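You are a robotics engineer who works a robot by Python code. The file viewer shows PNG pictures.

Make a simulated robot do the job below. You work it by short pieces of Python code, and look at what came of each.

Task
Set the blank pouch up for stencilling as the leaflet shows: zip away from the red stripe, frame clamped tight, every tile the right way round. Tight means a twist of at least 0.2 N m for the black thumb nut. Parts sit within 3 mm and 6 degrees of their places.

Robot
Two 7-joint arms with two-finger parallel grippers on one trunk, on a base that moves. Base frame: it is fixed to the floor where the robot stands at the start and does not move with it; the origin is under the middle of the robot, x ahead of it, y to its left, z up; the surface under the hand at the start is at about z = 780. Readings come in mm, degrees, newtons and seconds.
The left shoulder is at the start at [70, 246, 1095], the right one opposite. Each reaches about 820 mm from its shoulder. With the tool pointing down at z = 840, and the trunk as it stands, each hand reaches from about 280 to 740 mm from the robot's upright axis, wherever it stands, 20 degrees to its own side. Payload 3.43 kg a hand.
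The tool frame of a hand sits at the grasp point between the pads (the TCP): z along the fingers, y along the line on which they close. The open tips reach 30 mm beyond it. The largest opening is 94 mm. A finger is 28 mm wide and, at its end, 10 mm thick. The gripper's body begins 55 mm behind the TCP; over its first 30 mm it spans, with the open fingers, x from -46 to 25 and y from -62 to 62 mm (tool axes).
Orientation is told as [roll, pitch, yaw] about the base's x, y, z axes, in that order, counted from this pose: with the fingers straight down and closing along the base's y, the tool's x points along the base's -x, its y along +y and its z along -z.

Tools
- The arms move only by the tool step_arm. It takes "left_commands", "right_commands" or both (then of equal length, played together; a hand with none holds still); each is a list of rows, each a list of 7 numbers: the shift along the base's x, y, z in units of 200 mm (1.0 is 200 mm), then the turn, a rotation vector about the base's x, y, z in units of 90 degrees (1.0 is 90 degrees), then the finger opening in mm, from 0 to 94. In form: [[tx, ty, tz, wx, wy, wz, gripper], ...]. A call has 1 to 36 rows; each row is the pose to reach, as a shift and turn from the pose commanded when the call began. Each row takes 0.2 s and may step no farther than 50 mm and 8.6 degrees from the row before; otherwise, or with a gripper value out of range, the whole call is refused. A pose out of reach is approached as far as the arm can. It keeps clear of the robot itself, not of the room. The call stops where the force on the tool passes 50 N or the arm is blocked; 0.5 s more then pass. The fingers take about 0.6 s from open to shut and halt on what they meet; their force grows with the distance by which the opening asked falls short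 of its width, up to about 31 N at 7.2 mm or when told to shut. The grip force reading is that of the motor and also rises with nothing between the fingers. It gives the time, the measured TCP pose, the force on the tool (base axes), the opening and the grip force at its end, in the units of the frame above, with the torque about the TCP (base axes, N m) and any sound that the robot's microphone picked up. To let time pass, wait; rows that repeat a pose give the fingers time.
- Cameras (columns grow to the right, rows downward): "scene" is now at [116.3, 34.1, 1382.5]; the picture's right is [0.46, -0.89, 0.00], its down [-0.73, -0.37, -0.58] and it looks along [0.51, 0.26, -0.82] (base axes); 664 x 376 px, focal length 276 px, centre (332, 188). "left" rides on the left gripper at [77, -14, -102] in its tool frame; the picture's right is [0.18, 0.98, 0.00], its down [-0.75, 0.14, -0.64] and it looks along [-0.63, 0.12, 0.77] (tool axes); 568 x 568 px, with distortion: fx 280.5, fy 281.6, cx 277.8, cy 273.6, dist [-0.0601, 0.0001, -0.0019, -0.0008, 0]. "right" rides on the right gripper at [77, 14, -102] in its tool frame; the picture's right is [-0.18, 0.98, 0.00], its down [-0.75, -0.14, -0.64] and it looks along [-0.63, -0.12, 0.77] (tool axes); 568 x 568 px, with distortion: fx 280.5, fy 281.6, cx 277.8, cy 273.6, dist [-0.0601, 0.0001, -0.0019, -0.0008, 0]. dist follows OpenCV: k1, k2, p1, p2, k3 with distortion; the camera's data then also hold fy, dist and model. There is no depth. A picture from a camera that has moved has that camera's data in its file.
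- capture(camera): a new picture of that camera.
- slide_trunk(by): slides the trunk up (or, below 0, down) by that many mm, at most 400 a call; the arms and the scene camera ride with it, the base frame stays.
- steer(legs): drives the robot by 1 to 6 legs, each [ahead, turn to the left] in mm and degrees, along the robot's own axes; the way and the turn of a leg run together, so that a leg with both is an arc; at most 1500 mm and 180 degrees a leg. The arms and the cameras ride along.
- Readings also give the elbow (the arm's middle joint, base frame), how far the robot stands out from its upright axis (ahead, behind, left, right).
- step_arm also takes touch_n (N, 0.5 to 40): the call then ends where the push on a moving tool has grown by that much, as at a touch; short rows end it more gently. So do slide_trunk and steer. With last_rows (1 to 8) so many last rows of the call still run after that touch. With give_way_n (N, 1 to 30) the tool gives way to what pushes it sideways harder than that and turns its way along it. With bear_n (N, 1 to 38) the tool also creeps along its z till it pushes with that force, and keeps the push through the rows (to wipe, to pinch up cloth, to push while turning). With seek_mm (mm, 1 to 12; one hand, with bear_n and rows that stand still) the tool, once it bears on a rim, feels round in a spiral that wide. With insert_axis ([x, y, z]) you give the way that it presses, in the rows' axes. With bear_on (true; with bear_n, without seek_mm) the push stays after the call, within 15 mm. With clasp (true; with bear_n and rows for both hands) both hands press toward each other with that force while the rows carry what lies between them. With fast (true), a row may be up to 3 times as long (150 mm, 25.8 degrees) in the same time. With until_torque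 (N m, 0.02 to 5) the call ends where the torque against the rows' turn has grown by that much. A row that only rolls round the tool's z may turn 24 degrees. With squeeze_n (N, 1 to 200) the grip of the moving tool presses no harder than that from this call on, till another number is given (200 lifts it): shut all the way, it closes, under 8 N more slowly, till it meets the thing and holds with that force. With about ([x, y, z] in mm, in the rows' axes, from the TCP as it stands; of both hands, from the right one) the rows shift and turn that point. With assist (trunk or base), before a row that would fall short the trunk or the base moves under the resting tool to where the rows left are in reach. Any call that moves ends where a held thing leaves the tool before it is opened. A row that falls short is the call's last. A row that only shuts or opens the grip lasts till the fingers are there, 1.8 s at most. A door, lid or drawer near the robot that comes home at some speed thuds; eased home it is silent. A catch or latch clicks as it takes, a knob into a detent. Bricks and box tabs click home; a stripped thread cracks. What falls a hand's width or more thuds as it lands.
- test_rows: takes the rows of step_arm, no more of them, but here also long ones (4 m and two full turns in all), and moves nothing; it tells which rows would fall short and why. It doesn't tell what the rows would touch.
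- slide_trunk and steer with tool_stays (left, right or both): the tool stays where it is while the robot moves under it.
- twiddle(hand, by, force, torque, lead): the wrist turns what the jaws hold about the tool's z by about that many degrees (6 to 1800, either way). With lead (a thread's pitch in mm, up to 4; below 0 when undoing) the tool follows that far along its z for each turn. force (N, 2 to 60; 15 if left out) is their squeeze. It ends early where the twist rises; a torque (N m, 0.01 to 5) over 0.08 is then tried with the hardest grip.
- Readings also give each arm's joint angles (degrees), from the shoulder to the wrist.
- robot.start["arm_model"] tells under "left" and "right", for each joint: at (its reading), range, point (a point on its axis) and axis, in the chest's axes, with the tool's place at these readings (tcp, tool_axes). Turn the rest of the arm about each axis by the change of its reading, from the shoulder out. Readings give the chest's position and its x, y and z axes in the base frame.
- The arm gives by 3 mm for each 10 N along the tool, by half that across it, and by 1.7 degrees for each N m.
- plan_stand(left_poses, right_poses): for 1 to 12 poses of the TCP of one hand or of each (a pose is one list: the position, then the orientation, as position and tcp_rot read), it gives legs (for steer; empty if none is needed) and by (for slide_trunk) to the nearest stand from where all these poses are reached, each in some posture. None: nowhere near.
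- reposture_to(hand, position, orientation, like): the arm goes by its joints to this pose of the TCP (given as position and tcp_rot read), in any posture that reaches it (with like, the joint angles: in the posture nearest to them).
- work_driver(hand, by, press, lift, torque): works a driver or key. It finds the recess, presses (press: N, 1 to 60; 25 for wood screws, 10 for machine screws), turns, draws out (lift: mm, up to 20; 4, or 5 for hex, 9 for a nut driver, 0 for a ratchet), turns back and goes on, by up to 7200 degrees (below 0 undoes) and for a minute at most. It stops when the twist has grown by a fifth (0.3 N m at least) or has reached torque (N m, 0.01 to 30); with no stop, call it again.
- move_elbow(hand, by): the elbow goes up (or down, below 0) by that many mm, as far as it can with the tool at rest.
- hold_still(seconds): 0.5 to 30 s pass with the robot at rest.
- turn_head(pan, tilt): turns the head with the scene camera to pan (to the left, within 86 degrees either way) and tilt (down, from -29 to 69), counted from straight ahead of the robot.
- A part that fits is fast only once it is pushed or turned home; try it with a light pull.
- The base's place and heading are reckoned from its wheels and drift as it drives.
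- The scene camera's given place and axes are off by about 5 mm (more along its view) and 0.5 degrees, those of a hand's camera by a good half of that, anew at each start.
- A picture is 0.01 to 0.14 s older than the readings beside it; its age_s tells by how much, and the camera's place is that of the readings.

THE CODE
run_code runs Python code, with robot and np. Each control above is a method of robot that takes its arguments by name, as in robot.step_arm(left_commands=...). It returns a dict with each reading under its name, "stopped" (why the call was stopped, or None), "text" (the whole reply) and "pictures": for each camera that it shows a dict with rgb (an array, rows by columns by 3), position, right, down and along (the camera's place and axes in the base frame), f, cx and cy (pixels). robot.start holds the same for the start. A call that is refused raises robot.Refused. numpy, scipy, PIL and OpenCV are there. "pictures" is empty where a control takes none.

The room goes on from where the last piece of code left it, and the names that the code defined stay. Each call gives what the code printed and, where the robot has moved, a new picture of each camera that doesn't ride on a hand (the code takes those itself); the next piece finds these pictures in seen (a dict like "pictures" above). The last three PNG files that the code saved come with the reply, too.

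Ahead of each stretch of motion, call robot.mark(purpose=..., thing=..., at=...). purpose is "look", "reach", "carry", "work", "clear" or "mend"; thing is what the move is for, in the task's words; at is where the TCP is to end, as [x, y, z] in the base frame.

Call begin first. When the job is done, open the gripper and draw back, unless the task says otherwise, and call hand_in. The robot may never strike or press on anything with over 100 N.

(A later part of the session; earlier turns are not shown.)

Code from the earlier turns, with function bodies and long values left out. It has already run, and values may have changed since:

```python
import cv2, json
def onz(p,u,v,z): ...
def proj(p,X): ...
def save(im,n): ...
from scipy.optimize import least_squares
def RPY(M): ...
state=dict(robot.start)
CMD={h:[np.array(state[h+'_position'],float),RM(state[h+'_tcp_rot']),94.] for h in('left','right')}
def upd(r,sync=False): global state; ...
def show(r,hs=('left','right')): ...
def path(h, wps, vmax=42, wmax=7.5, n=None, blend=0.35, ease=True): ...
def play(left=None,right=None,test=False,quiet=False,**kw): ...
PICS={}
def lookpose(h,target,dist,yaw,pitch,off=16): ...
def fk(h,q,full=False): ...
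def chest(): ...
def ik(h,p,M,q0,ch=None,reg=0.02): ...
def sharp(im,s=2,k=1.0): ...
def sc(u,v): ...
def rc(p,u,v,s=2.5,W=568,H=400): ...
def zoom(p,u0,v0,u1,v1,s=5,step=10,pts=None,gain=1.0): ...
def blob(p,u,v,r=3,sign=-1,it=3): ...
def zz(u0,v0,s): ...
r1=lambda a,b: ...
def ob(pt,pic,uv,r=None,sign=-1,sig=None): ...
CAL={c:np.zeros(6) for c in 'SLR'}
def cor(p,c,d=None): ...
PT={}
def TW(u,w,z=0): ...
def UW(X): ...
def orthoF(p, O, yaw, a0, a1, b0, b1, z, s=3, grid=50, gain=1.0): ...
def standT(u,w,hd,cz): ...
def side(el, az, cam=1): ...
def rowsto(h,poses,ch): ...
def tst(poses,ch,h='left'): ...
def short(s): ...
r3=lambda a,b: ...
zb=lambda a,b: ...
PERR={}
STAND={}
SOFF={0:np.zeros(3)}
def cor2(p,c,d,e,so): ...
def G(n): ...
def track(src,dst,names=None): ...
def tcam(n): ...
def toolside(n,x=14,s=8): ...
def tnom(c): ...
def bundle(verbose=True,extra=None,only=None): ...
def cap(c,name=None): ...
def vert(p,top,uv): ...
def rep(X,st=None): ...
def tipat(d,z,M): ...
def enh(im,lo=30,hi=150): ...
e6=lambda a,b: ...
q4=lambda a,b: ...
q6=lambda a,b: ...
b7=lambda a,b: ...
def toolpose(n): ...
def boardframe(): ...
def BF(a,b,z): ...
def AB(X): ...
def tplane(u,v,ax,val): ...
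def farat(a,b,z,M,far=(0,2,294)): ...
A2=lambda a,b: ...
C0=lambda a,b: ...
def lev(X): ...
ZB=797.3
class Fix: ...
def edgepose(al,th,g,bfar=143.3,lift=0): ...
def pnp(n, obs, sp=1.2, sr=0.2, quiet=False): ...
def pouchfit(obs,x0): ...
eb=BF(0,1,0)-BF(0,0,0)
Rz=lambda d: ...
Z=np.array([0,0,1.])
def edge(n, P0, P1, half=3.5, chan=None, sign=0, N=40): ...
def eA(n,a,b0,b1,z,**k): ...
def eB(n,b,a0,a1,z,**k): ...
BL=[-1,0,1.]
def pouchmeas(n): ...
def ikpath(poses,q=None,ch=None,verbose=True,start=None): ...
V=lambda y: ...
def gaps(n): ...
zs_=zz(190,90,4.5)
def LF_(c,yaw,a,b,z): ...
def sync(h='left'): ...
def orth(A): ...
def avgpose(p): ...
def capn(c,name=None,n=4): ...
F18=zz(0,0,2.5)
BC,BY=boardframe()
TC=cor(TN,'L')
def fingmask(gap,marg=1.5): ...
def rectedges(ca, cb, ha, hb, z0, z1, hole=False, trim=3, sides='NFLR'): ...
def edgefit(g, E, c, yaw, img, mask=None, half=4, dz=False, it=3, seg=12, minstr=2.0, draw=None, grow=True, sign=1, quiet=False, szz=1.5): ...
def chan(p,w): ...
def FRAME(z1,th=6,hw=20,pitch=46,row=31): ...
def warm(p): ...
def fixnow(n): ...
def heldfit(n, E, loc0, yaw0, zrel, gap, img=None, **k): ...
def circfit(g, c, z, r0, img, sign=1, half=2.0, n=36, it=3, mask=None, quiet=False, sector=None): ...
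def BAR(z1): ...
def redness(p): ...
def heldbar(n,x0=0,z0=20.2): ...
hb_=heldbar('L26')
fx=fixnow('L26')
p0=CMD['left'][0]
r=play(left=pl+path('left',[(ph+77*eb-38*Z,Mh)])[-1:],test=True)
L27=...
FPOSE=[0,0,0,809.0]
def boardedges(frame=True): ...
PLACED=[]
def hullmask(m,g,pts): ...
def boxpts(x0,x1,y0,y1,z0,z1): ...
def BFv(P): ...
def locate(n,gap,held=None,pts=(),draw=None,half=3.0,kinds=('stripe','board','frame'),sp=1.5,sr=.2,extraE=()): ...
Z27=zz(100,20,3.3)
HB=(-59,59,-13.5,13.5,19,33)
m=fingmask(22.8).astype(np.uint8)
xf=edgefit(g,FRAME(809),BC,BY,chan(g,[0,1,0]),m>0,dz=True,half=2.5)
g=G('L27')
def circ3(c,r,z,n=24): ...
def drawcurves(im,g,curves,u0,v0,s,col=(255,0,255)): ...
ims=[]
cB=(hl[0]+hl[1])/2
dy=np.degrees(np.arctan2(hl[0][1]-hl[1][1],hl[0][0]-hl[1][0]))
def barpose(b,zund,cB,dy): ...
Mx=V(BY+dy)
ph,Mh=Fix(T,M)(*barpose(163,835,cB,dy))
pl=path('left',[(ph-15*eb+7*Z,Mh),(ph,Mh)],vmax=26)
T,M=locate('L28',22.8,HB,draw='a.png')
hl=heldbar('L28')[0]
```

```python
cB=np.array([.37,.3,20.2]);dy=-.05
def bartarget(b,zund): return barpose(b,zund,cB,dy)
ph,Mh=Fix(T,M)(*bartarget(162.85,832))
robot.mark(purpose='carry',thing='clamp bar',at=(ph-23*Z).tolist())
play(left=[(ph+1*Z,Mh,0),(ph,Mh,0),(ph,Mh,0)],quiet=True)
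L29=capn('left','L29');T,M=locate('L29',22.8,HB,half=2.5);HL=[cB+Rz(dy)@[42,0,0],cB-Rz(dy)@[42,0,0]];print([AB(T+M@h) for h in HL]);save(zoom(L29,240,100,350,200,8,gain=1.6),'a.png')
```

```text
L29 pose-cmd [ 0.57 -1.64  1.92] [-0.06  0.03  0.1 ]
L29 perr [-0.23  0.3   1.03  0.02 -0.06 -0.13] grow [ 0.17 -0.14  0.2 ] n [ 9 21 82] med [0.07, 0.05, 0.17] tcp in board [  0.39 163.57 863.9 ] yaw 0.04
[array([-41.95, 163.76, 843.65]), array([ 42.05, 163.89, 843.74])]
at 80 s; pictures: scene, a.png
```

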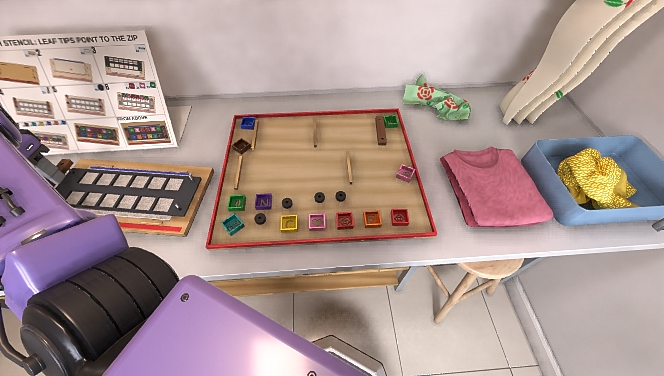

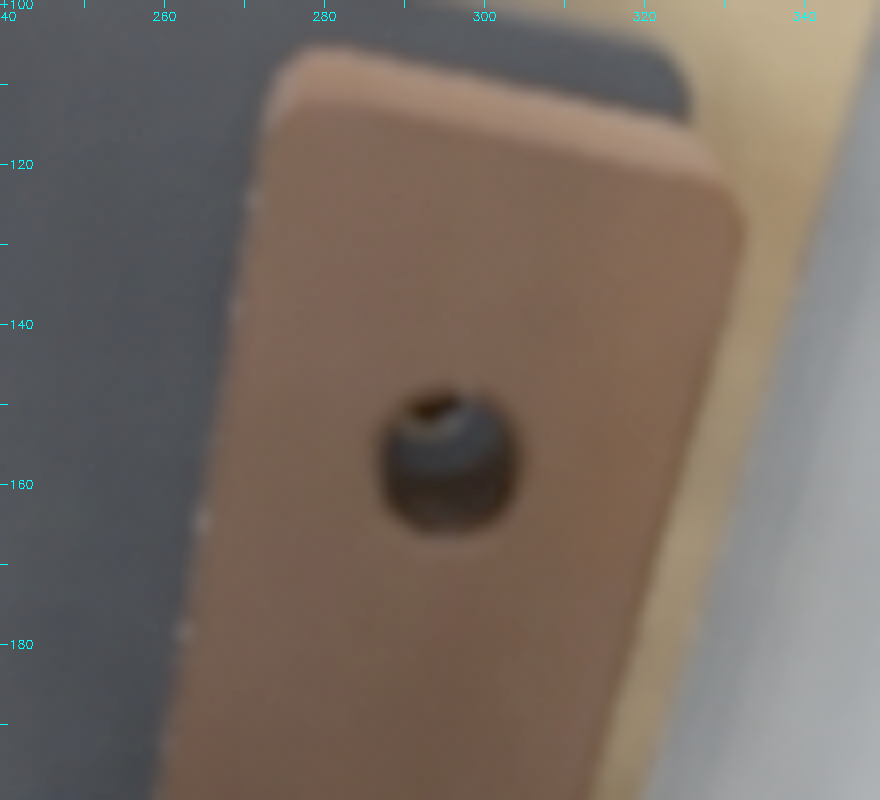

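```python
ph,Mh=Fix(T,M)(*bartarget(163.0,831.7))
robot.mark(purpose='carry',thing='clamp bar',at=(ph-23*Z).tolist())
r=play(left=[(ph,Mh,0)]+[(ph-dz*Z,Mh,0) for dz in(1.5,3.5,7,11,15,19,22,23.5)],touch_n=7,quiet=True);show(r,['left'])
L30=capn('left','L30');T,M=locate('L30',22.8,HB,half=2.5);print([AB(T+M@h) for h in HL]);save(zoom(L30,180,40,400,340,3,gain=1.4),'a.png')
```

```text
t 82.6 stopped: None
  left [371.4, 769.2, 839.2] [0.0, -0.1, 8.7] F [0.5, 0.1, 0.5] T [0.02, -0.02, 0.02] gap 22.8 gf 30.7 J [145.9, 67.1, -61.4, 46.7, 28.8, -73.7, -40.6]
L30 pose-cmd [-0.45 -0.69  1.06] [-0.2  -0.05  0.23]
L30 perr [-1.09  1.34  0.71  0.12 -0.13 -0.15] grow [ 0.64 -0.16  0.18] n [ 7 12 65] med [0.1, 0.06, 0.28] tcp in board [  0.1  162.89 840.33] yaw 0.05
[array([-42.28, 163.04, 820.15]), array([ 41.72, 163.19, 820.11])]
at 83 s; pictures: scene, a.png
```

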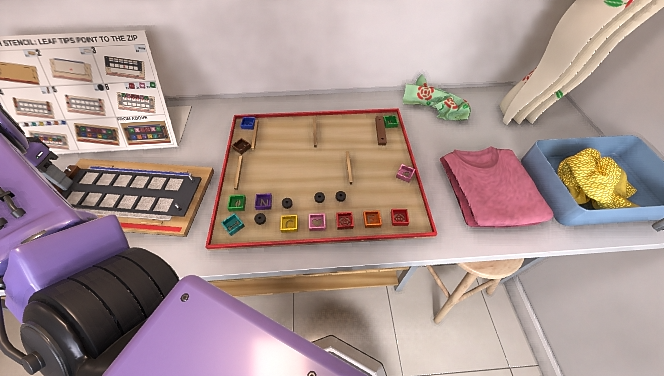

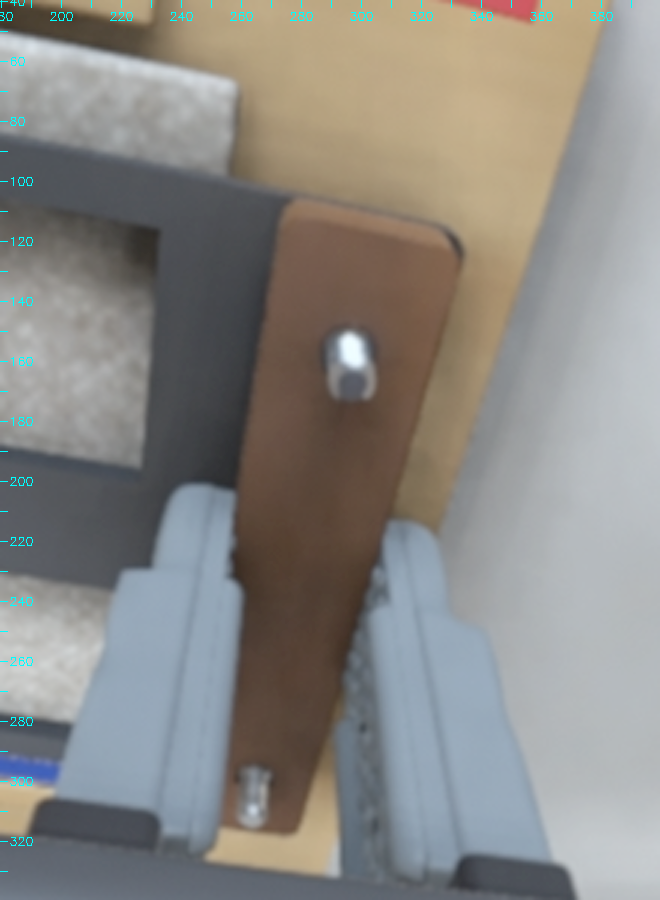

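```python
PLACED.append((-59,59,149,177,808,840))
p0,M0=CMD['left'][0].copy(),CMD['left'][1].copy()
g=G('S25');S30=capn('scene','S30');g=G('S30')
hs=[onz(g,*blob(S30,*zs_(a,b-765),r=2.2),799.7) for a,b in[(866,984),(852,898)]];b2c=(hs[0]+hs[1])/2;v=hs[1]-hs[0];b2y=np.degrees(np.arctan2(v[1],v[0]));print(UW(b2c),b2y,np.linalg.norm(v))
hd=np.radians(state['robot x, y, heading'][2]);fw=np.array([np.cos(hd),np.sin(hd),0]);DR=100
hb=rep(LF_(b2c,b2y,-12,0,875))-DR*fw;print(UW(hb))
robot.mark(purpose='clear',thing='clamp bar',at=(p0+40*Z).tolist())
play(left=[(p0,M0,34),(p0,M0,34),(p0,M0,34),(p0+10*Z,M0,34),(p0+28*Z-4*eb,M0,34)],quiet=True)
p0=CMD['left'][0]
pl=path('left',[(p0+(hb-p0)*.1+28*Z,None,36),(hb+(p0-hb)*.12+18*Z,V(b2y),36),(hb,V(b2y),36)],vmax=47)
r=play(left=pl,test=True)
if 'every row' in r['text']:
    robot.mark(purpose='reach',thing='second clamp bar',at=(hb+DR*fw).tolist())
    play(left=pl)
    r=robot.steer(legs=[[DR,0]]);upd(r,True);sync();print(r['text'])
    CURST=2;SOFF[2]=SOFF[1].copy()
    L31=capn('left','L31');S31=capn('scene','S31')
    save(zoom(L31,0,0,568,350,2.5,gain=1.2),'a.png')
```

```text
[ 748.93 -219.16  799.7 ] 13.770691420269634 82.84312732258172
[ 651.02 -168.22  875.  ]
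every row is in reach
t 88.8 stopped: None
  left [671.6, 28.6, 875.9] [0.2, -0.1, 14.0] F [0.3, 0.0, -0.6] T [0.0, 0.03, -0.03] gap 35.7 gf 0.1 J [120.2, -13.3, -7.5, 61.1, 34.3, -70.5, 46.7]
time_s: 90.4
left_position: [771.9, 5.4, 875.1]
left_tcp_rot: [0.2, -0.1, 14.1]
left_force: [-0.2, 0.3, -0.2]
left_torque: [-0.06, 0.02, -0.03]
left_finger_gap: 35.7
left_grip_force: 0.0
left_joint angles: [120.2, -13.3, -7.5, 61.1, 34.3, -70.5, 46.6]
left_elbow: [476.7, 78.8, 1209.3]
right_position: [472.6, -445.8, 1068.9]
right_tcp_rot: [-0.2, 0.1, -53.2]
right_force: [0.3, -0.1, 0.9]
right_torque: [0.01, 0.01, 0.0]
right_finger_gap: 93.9
right_grip_force: 0.1
right_joint angles: [138.6, 68.6, 62.1, 108.1, 65.7, 127.9, -147.8]
right_elbow: [162.4, -553.9, 1180.4]
trunk travel left (down, up): [-673.0, 167.0]
robot x, y, heading: [113.6, -26.9, -13.0]
stands out: [687.0, 272.0, 312.0, 580.0]
chest position: [116.3, -25.2, 1092.8]
chest axes: [[0.9747, -0.2237, -0.0019], [0.2237, 0.9747, 0.0001], [0.0018, -0.0005, 1.0]]
head pan, tilt: [27.2, 54.7]
L31 pose-cmd [-0.09 -0.07  0.24] [ 0.08 -0.    0.  ]
at 90 s; pictures: scene, a.png
```

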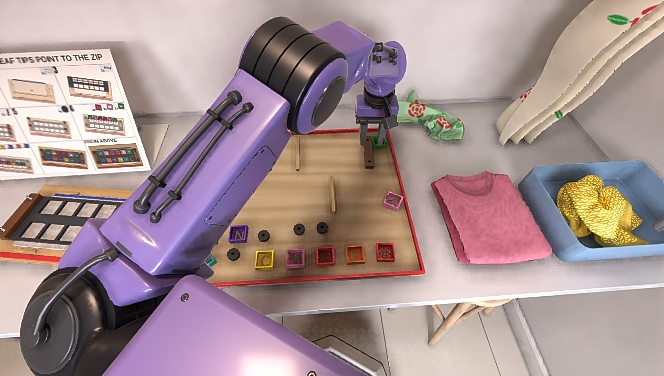

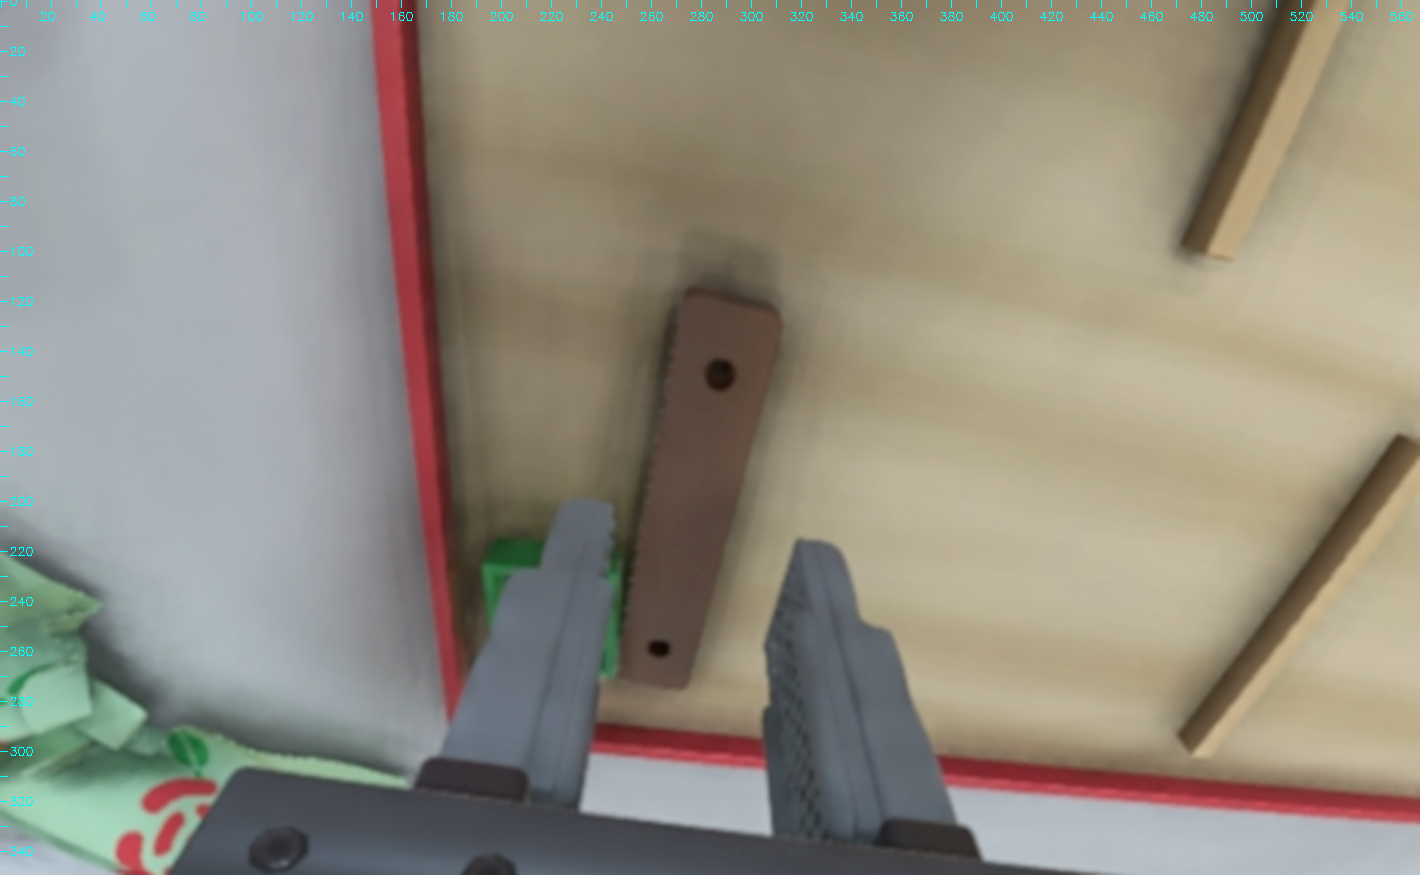

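```python
def standfit(n,obs):
    st=STAND[n];X=np.array([o[0] for o in obs]);uv=np.array([o[1] for o in obs]);sg=np.array([o[2] for o in obs])[:,None];s0=SOFF[st].copy()
    f=lambda e:np.r_[((proj(cor2(PICS[n],n[0],CAL[n[0]],e[3:],e[:3]),X)-uv)/sg).ravel(),(e[:3]-s0)/[5,5,.3],e[3:]/[.5,.5,.7,.08,.08,.08]]
    s=least_squares(f,np.r_[s0,np.zeros(6)],loss='soft_l1');SOFF[st]=s.x[:3];PERR[n]=s.x[3:];print('stand',st,s.x[:3],s.x[3:],(s.fun[:2*len(X)].reshape(-1,2)*sg).round(1).tolist())
g=G('S31');standfit('S31',[(PT[n],blob(S31,*proj(g,PT[n]),r=2.6),.3) for n in('n2','n3','n4')])
g=G('L31');hs=[circfit(g,onz(g,*F18(*q),799.7),799.7,3.5,chan(g,[1,0,0]))[0] for q in((720,374),(658,648))]
b2c=(hs[0]+hs[1])/2;v=hs[1]-hs[0];b2y=np.degrees(np.arctan2(v[1],v[0]));print(UW(b2c),b2y,np.linalg.norm(v))
save(np.hstack([orthoF(g,b2c,b2y,-70,80,-80,30,802.7,5.5,grid=10,gain=1.3),orthoF(G('S30'),b2c,b2y,-70,80,-80,30,802.7,5.5,grid=10,gain=1.3)]),'a.png')
```

```text
stand 2 [-3.25  0.1  -0.05] [-0.01  0.02 -0.02 -0.01 -0.    0.01] [[-0.0, -0.0], [0.0, -0.0], [0.0, 0.1]]
  circle [740.26  -1.19] r 3.63 n 36 res 0.04
  circle [821.66  17.25] r 3.27 n 36 res 0.06
[ 749.19 -220.65  799.7 ] 12.768550202823691 83.46553549287263
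at 90 s; pictures: a.png
```

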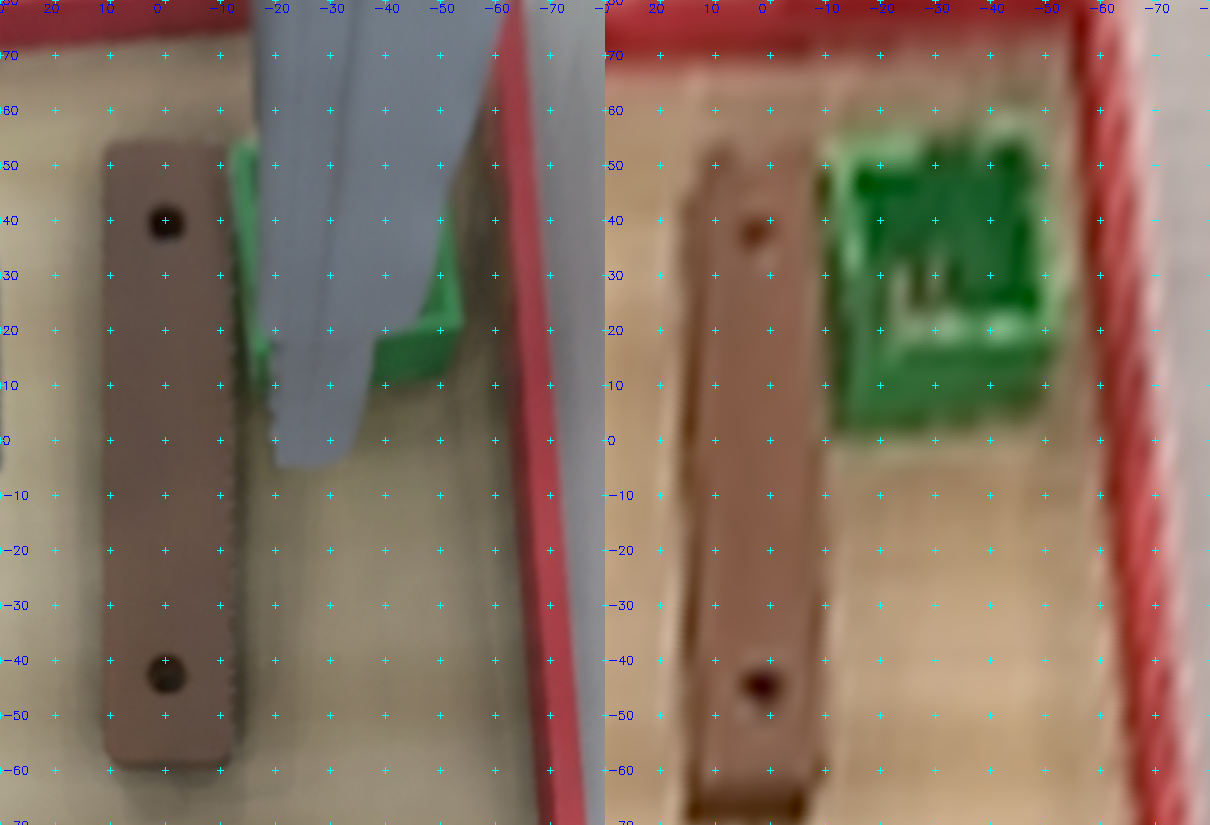

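```python
c=LF_(b2c,b2y,-4,0,820.3)
pg,Mg=fixnow('L31')(c,V(b2y))
robot.mark(purpose='reach',thing='second clamp bar',at=pg.tolist())
pl=path('left',[(pg+15*Z,Mg,34),(pg,Mg,34)],vmax=22)
r=play(left=pl+[(pg,Mg,0),(pg,Mg,0),(pg,Mg,0)])
assert 21<r['left_finger_gap']<26
ph,Mh=fixnow('L31')(BF(4*-1,-163,872),V(BY))
robot.mark(purpose='carry',thing='second clamp bar',at=ph.tolist())
play(left=path('left',[(pg+45*Z+[-3,2,0],Mg,0)],vmax=24),quiet=True)
L32=capn('left','L32');hl=heldbar('L32',x0=-4)[0]
p0=CMD['left'][0]
pl=path('left',[(p0+(ph-p0)*.12+22*Z,None),(ph+(p0-ph)*.1+14*Z,Mh),(ph,Mh)],vmax=46)
r=play(left=pl+[(ph-32*Z,Mh,0)],test=True)
if 'every row' in r['text']:
    play(left=pl+pl[-1:])
    L33=capn('left','L33');HB=(-63,55,-13.5,13.5,19,33)
    T,M=locate('L33',22.8,HB,draw='a.png',half=4);hl=heldbar('L33',x0=-4)[0];print([AB(T+M@h) for h in hl])
```

```text
t 92.6 stopped: None
  left [779.4, 9.0, 820.3] [-0.2, 0.0, 12.5] F [0.0, 0.6, -0.7] T [0.02, 0.02, -0.03] gap 23.2 gf 30.9 J [111.5, -11.9, -8.1, 55.5, 32.5, -66.5, 43.8]
L32 pose-cmd [-1.92  1.79  1.19] [-0.12 -0.01 -0.3 ]
  hole r 3.48
  hole r 3.23
  in tool (z assumed) [array([37.73,  0.14, 20.2 ]), array([-46.36,   0.03,  20.2 ])] (by spacing) [array([37.78,  0.12, 20.06]), array([-46.22,   0.01,  20.06])]
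every row is in reach
t 97.4 stopped: None
  left [433.8, 435.1, 829.2] [-0.6, -0.4, 6.7] F [18.0, -23.8, 32.0] T [-0.25, -0.12, -0.23] gap 23.1 gf 31.3 J [168.5, 29.7, -61.6, 129.7, -0.6, -22.4, -34.3]
L33 pose-cmd [  3.77 -10.99  13.27] [-0.2  -0.6  -0.89]
L33 perr [ 1.43  2.17 -0.28 -0.13  0.16 -0.76] grow [-2.1  0.  -1. ] n [ 6  0 15] med [0.35, 0.18] tcp in board [   8.46 -171.16  831.36] yaw -1.49
  hole r 3.46
  hole r 3.38
  in tool (z assumed) [array([37.52,  0.2 , 20.2 ]), array([-46.34,   0.06,  20.2 ])] (by spacing) [array([37.45,  0.22, 20.4 ]), array([-46.55,   0.08,  20.4 ])]
[array([ -28.83, -170.33,  810.73]), array([  55.  , -172.66,  811.68])]
at 98 s; pictures: scene, a.png
```

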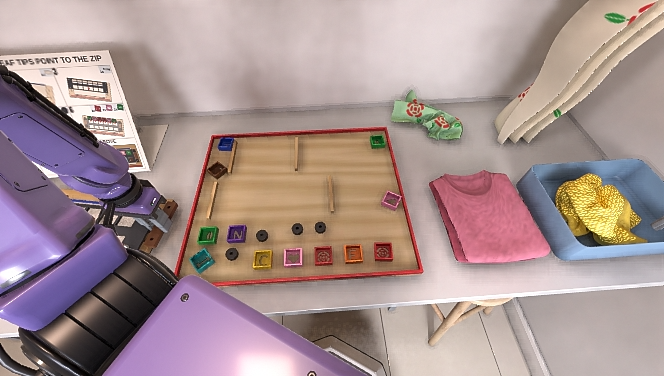

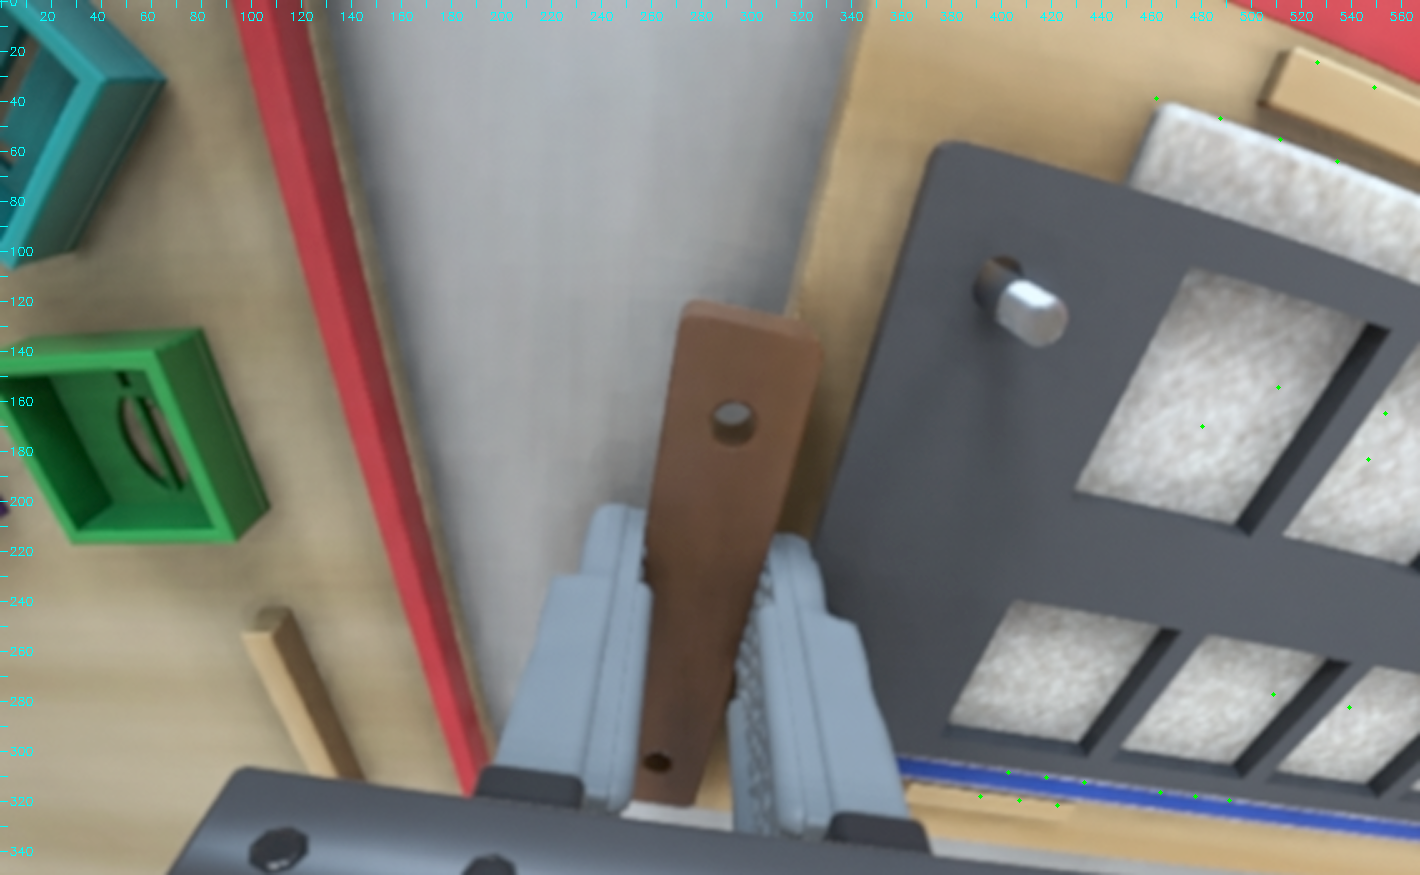

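```python
class Fix:
    def __init__(s,T,M,cmd=None):
        cmd=cmd or CMD['left'];s.dp=cmd[0]-T;s.dR=cmd[1]@M.T
        assert np.linalg.norm(s.dp)<9,s.dp
    def __call__(s,p,M): return np.asarray(p,float)+s.dp,s.dR@M
def fixnow(n): return Fix(*toolpose(n),PICS[n]['cmd'])
p0,M0=CMD['left'][0].copy(),CMD['left'][1].copy();act=L33['T']
p1=act+[1,-3,2];p2=p1+[0,-3,52]
robot.mark(purpose='mend',thing='second clamp bar (lift it clear of the board)',at=p2.tolist())
play(left=[(p0+(p1-p0)*.6,M0,0),(p1,M0,0),(p1+[0,-2,12],M0,0),(p1+[0,-3,32],M0,0),(p2,M0,0),(p2,M0,0)])
L34=capn('left','L34');S34=capn('scene','S34')
save(zoom(L34,0,0,568,350,2.5,gain=1.2),'a.png');save(np.vstack([zoom(PICS['S31'],0,120,330,300,4),zoom(S34,0,120,330,300,4)]),'b.png')
```

```text
t 99.4 stopped: None
  left [433.5, 431.5, 884.6] [-0.4, 0.2, 7.6] F [0.3, 0.1, -0.4] T [-0.01, 0.01, 0.03] gap 23.2 gf 30.6 J [168.1, 15.1, -61.6, 133.2, 16.2, -33.1, -40.5]
L34 pose-cmd [-0.4   0.24  1.37] [-0.09  0.06  0.05]
at 99 s; pictures: scene, a.png, b.png
```

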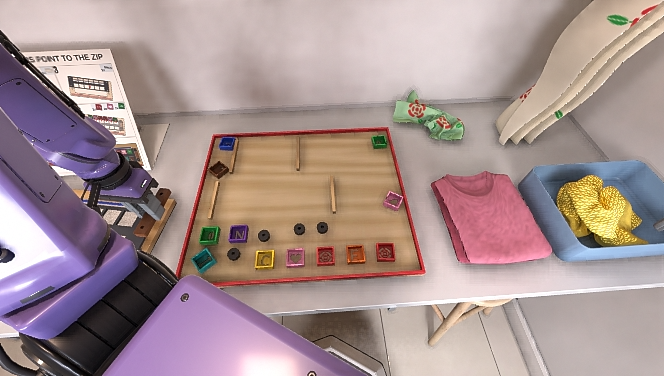

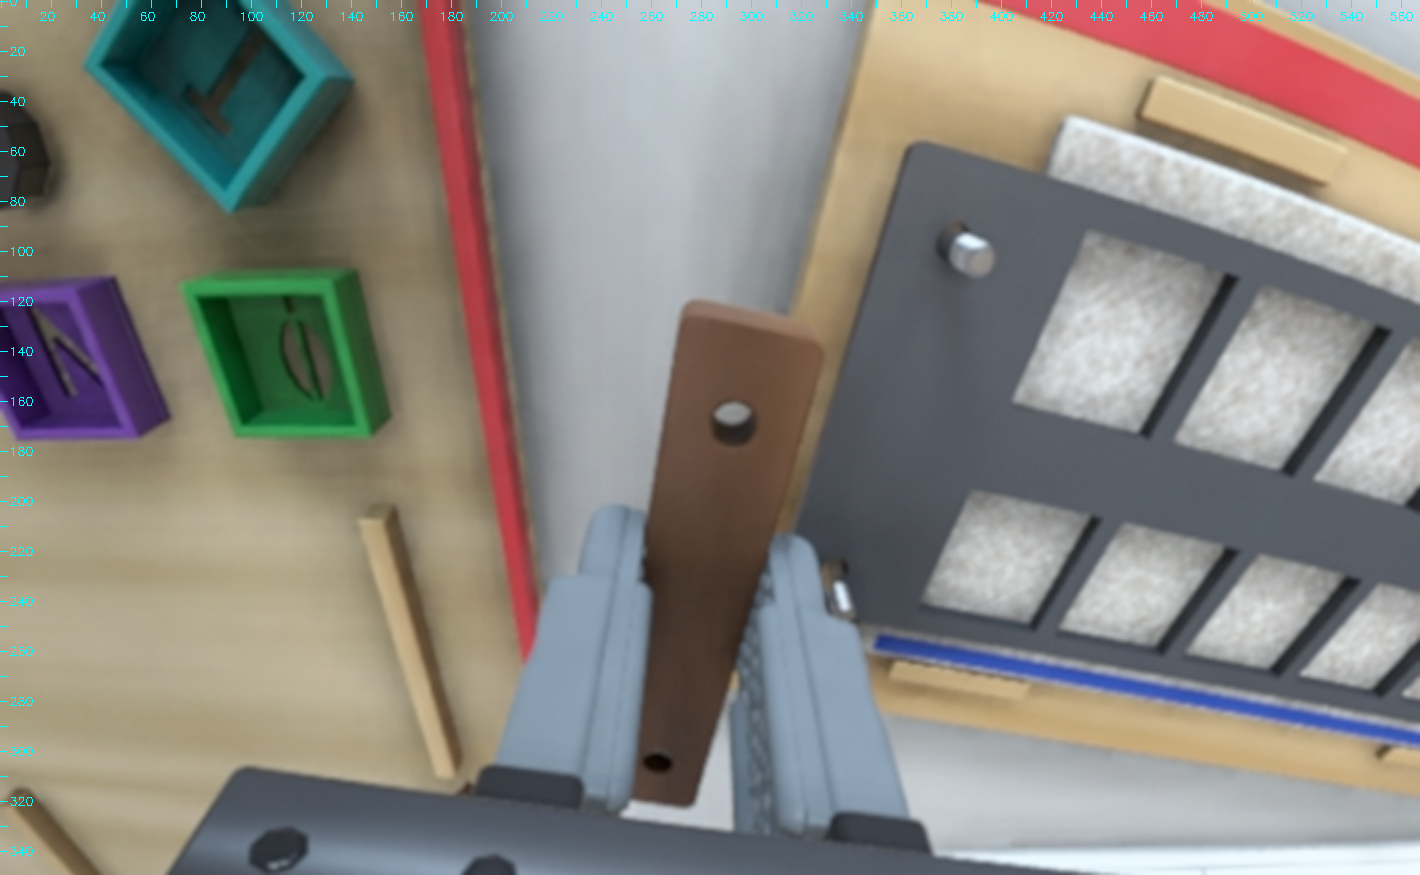

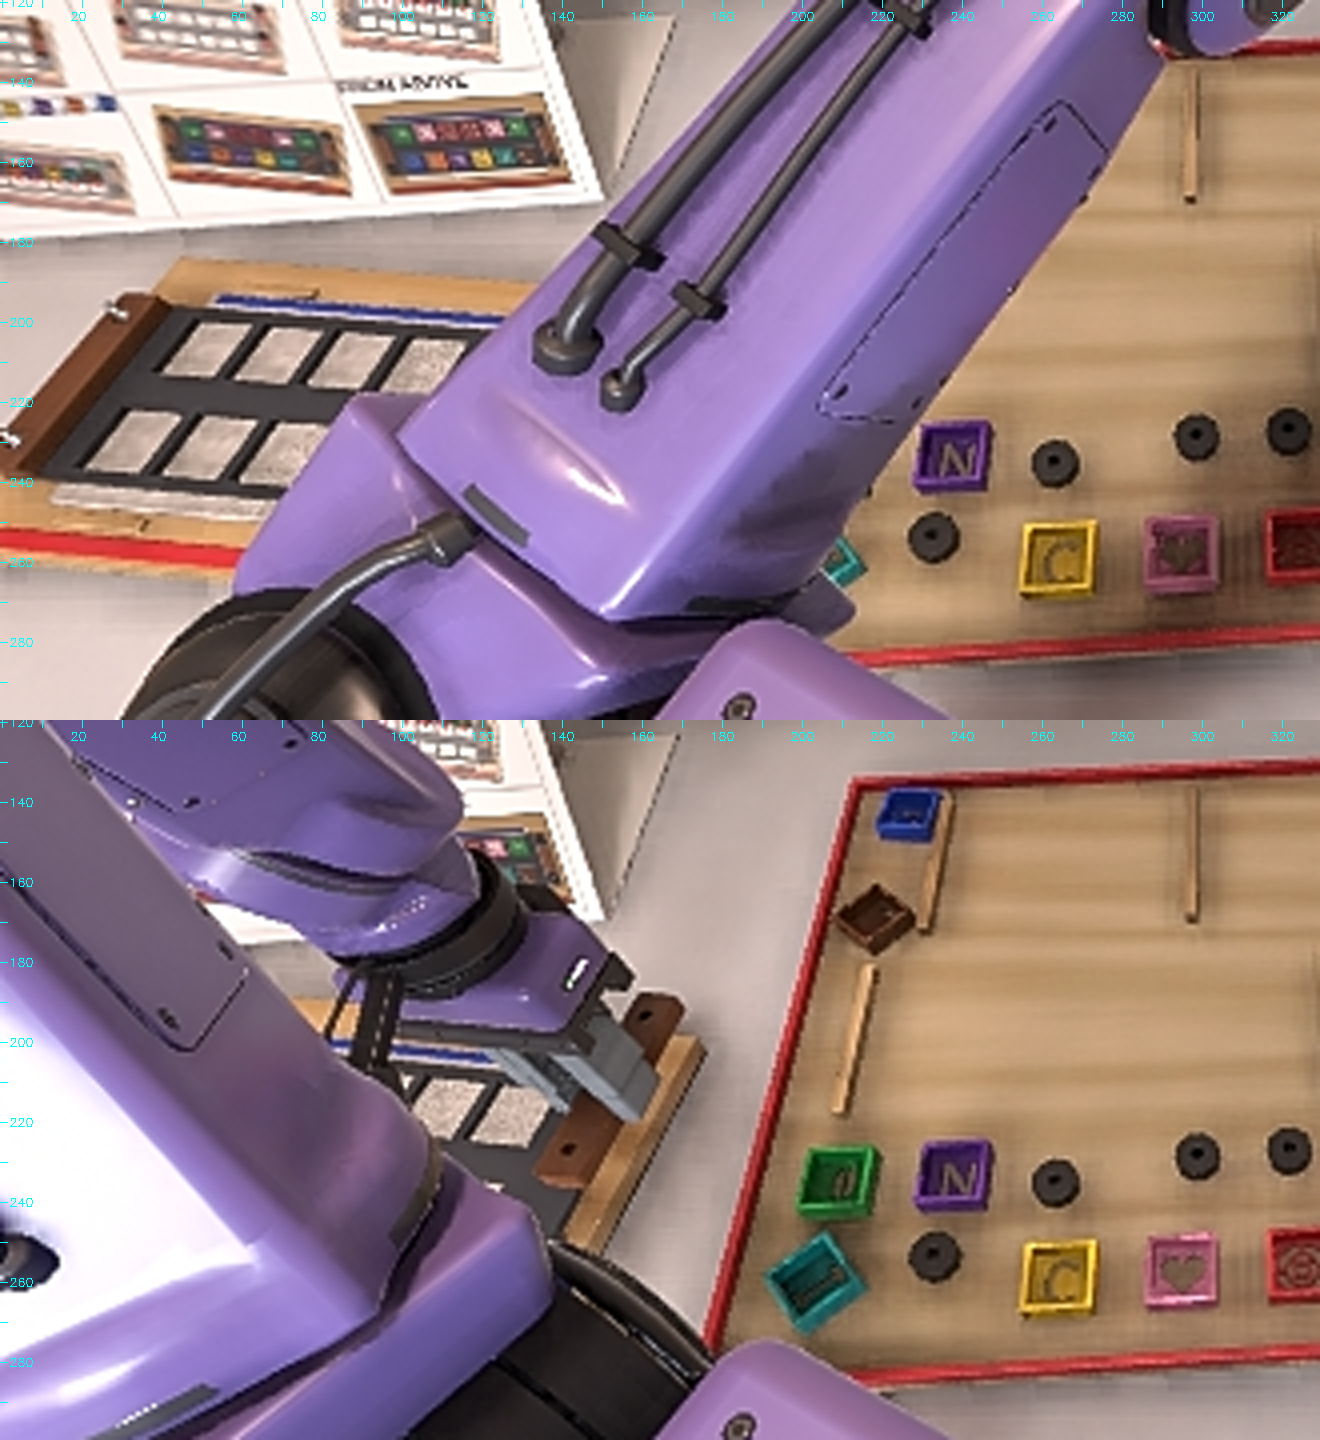

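```python
BC0,BY0=BC.copy(),BY
g=G('L34')
W_=[(-51,-135,(1087,231)),(-11,-135,(1012,402)),(11,-135,(975,490)),(-51,-89,(1258,287)),(-11,-89,(1174,440)),(11,-89,(1125,520))]
Xs=np.array([onz(g,*F18(*q),808.4)[:2] for a,b,q in W_]);Ls=np.array([[a,b] for a,b,q in W_],float)
def rigid(Ls,Xs):
    a=Ls-Ls.mean(0);b=Xs-Xs.mean(0);t=np.arctan2((a[:,0]*b[:,1]-a[:,1]*b[:,0]).sum(),(a*b).sum());Q=np.array([[np.cos(t),-np.sin(t)],[np.sin(t),np.cos(t)]]);c=Xs.mean(0)-Q@Ls.mean(0)
    return c,np.degrees(t),(Ls@Q.T+c-Xs)
c,t,res=rigid(Ls,Xs);print(c,t,res)
m=fingmask(23).astype(np.uint8);hullmask(m,TC,boxpts(*HB))
xf=edgefit(g,FRAME(808.4),c,t,chan(g,[0,1,0]),m>0,dz=True,half=3)
BC=np.r_[xf[:2],BC0[2]];BY=xf[2];print('board moved',BC-BC0,np.linalg.norm(BC-BC0),BY-BY0)
ea=BF(1,0,0)-BF(0,0,0);eb=BF(0,1,0)-BF(0,0,0)
FPOSE[:]=[0,0,0,808.4]
locate('L34',23,HB,kinds=('frame',));g=G('L34')
for b0,b1 in((-125,-100),(-100,-75)): print(eA('L34',-84,b0,b1,797.4,chan=[0,1,0],half=2.5,sign=1),eA('L34',99.3,b0,b1,797.3,chan=[1,0,-1],half=3,sign=-1),'pouch near',eA('L34',-70,b0,b1,802,chan=[0,0,1],half=3,sign=1),'guide',eA('L34',-73.4,b0,b1,801.2,chan=[1,0,0],half=2,sign=-1),'zip',eA('L34',68.5,b0,b1,802.5,chan=BL,half=3,sign=-1))
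print('board right',eB('L34',-189.7,-75,-45,797.3,chan=[1,0,-1],half=3,sign=1),'zip end',eB('L34',-138,63,68,802.5,chan=BL,half=4,sign=1),'pouch end',eB('L34',-143,-67,-60,802,chan=[0,0,1],half=4,sign=1))
im=drawcurves(zoom(L34,360,75,415,125,13,gain=1.3),g,[circ3(BF(-42,-163,0),r_,z) for r_,z in((3,820),(3,829),(3.5,808.4))],360,75,13)
im2=drawcurves(zoom(L34,310,210,365,260,13,gain=1.3),g,[circ3(BF(42,-163,0),r_,z) for r_,z in((3,820),(3,829),(3.5,808.4))],310,210,13)
save(np.hstack([im,im2]),'a.png');save(orthoF(g,BC,BY,-110,110,-220,20,802.5,4.5,grid=10),'b.png')
```

```text
[377.43 632.75] 7.965501155179281 [[-0.78 -0.5 ]
 [ 1.3   0.05]
 [-0.05 -0.64]
 [-1.88  0.42]
 [ 1.31  0.14]
 [ 0.1   0.51]]
fit [379.06 632.14   7.23   0.1    0.25] n 100 med|res| 0.19 out 4
board moved [-17.68  25.35   0.  ] 30.904713593770314 -1.550654979682073
L34 perr [-1.03 -0.51  1.15  0.02  0.33  0.18] grow [0.   0.   0.22] n [  0   0 107] med [0.25] tcp in board [  26.28 -206.34  883.72] yaw 0.38
(-82.44, 82.0) (99.4, -19.9) pouch near (-68.82, 155.3) guide (-72.55, -87.5) zip (70.39, -39.7)
(-82.53, 82.5) (99.41, -20.4) pouch near (-68.85, 138.4) guide (-72.69, -65.1) zip (70.43, -44.0)
board right (-191.56, 21.9) zip end (-139.9, 19.8) pouch end (-145.87, 62.6)
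at 99 s; pictures: a.png, b.png
```

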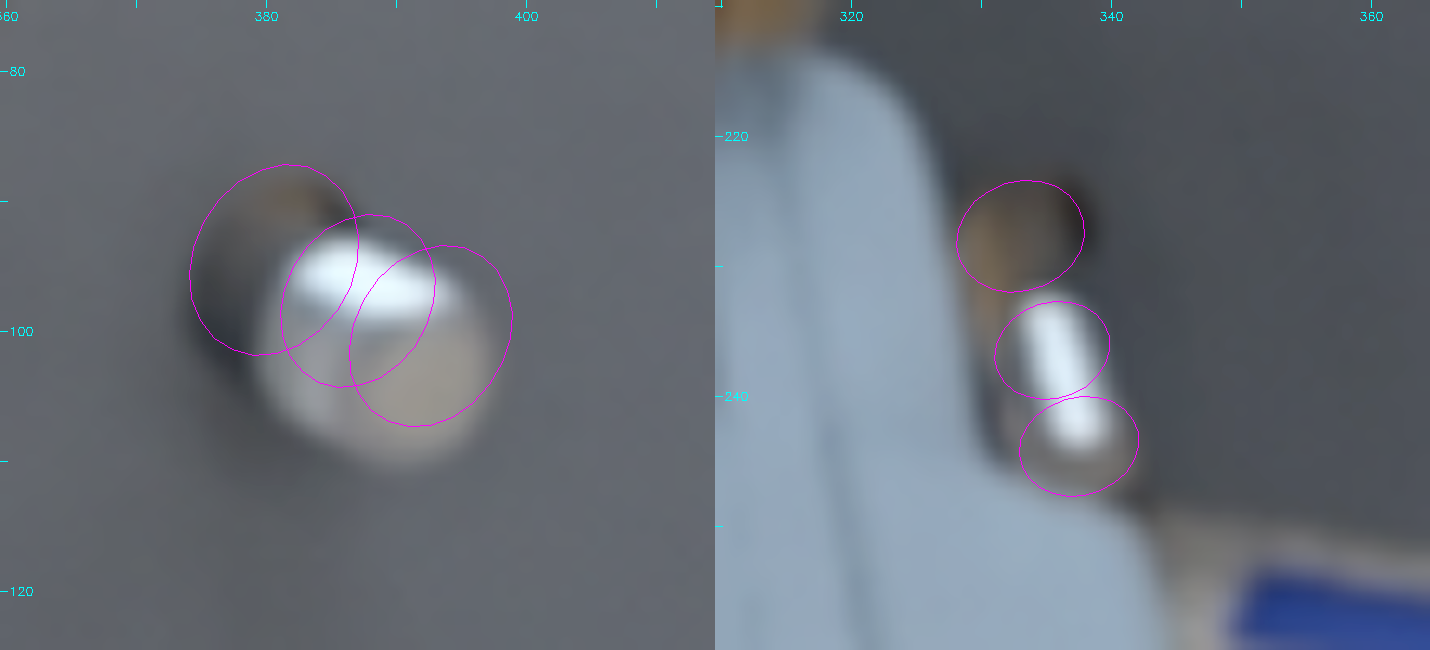

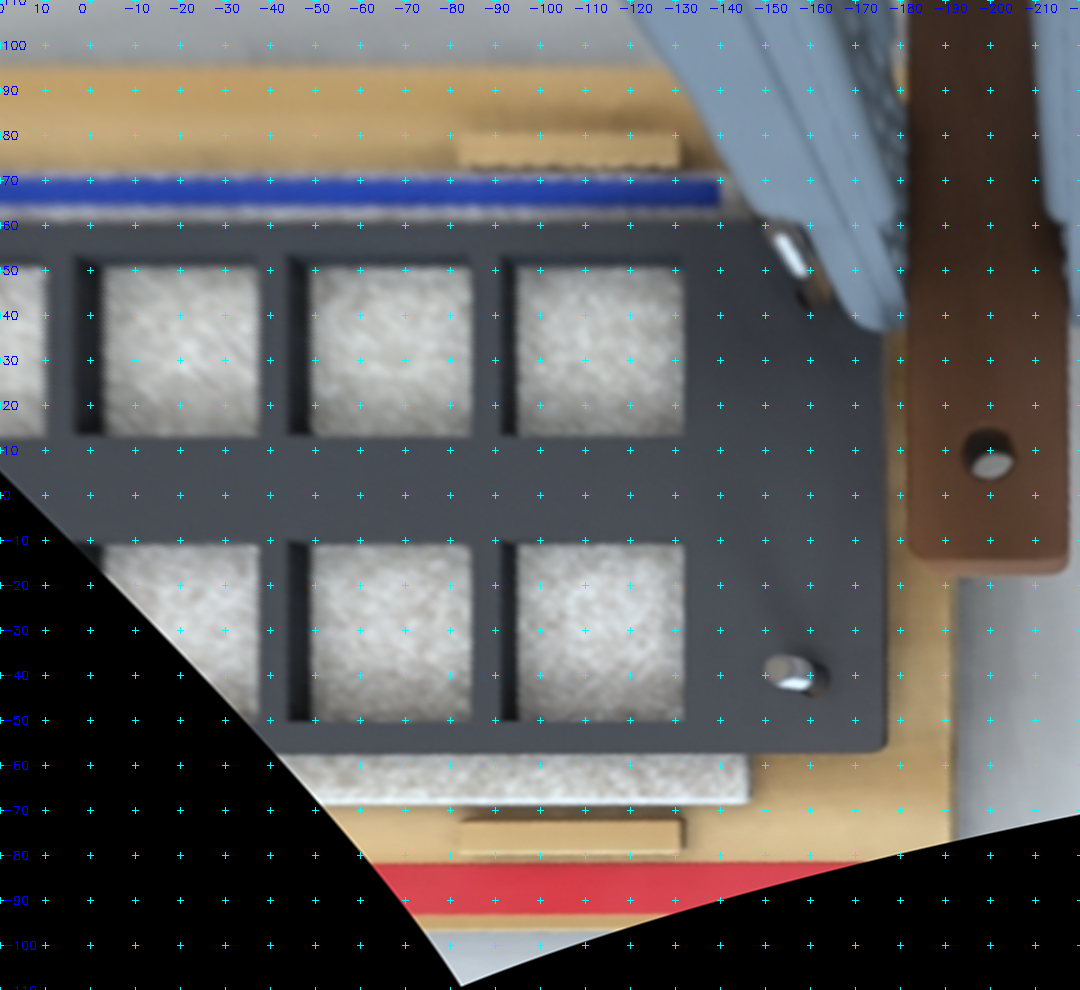

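```python
import inspect
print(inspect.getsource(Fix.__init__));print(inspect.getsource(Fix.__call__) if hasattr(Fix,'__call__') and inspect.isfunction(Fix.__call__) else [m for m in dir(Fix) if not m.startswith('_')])
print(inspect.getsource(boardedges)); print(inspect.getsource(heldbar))
p=capn('left','L35',6);s=capn('scene','S35',4)
save(zoom(p,0,0,568,400,2.4,gain=1.25),'a.png');save(zoom(s,0,0,664,376,2,step=20,gain=1.1),'b.png')
```

```text
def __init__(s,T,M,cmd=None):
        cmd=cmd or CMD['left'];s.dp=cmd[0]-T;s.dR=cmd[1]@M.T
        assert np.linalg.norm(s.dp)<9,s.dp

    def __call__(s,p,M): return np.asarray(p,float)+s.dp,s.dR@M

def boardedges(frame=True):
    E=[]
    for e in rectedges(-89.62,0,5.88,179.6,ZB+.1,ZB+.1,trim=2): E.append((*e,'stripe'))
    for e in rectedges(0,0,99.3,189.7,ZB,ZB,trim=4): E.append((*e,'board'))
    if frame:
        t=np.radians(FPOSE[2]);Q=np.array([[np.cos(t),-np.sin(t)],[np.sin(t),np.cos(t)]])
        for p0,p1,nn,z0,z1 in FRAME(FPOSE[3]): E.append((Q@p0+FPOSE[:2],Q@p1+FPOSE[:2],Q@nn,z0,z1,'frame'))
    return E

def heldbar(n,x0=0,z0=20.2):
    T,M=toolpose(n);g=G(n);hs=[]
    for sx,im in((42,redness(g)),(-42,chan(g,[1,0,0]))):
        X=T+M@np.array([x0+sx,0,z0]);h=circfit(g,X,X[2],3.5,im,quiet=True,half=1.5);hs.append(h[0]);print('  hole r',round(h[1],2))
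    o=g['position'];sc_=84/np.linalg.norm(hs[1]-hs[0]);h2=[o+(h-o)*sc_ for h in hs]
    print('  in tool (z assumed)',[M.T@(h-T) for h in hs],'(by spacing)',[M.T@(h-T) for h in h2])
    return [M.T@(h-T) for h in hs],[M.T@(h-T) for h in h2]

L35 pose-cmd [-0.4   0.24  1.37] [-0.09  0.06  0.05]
at 99 s; pictures: a.png, b.png
```

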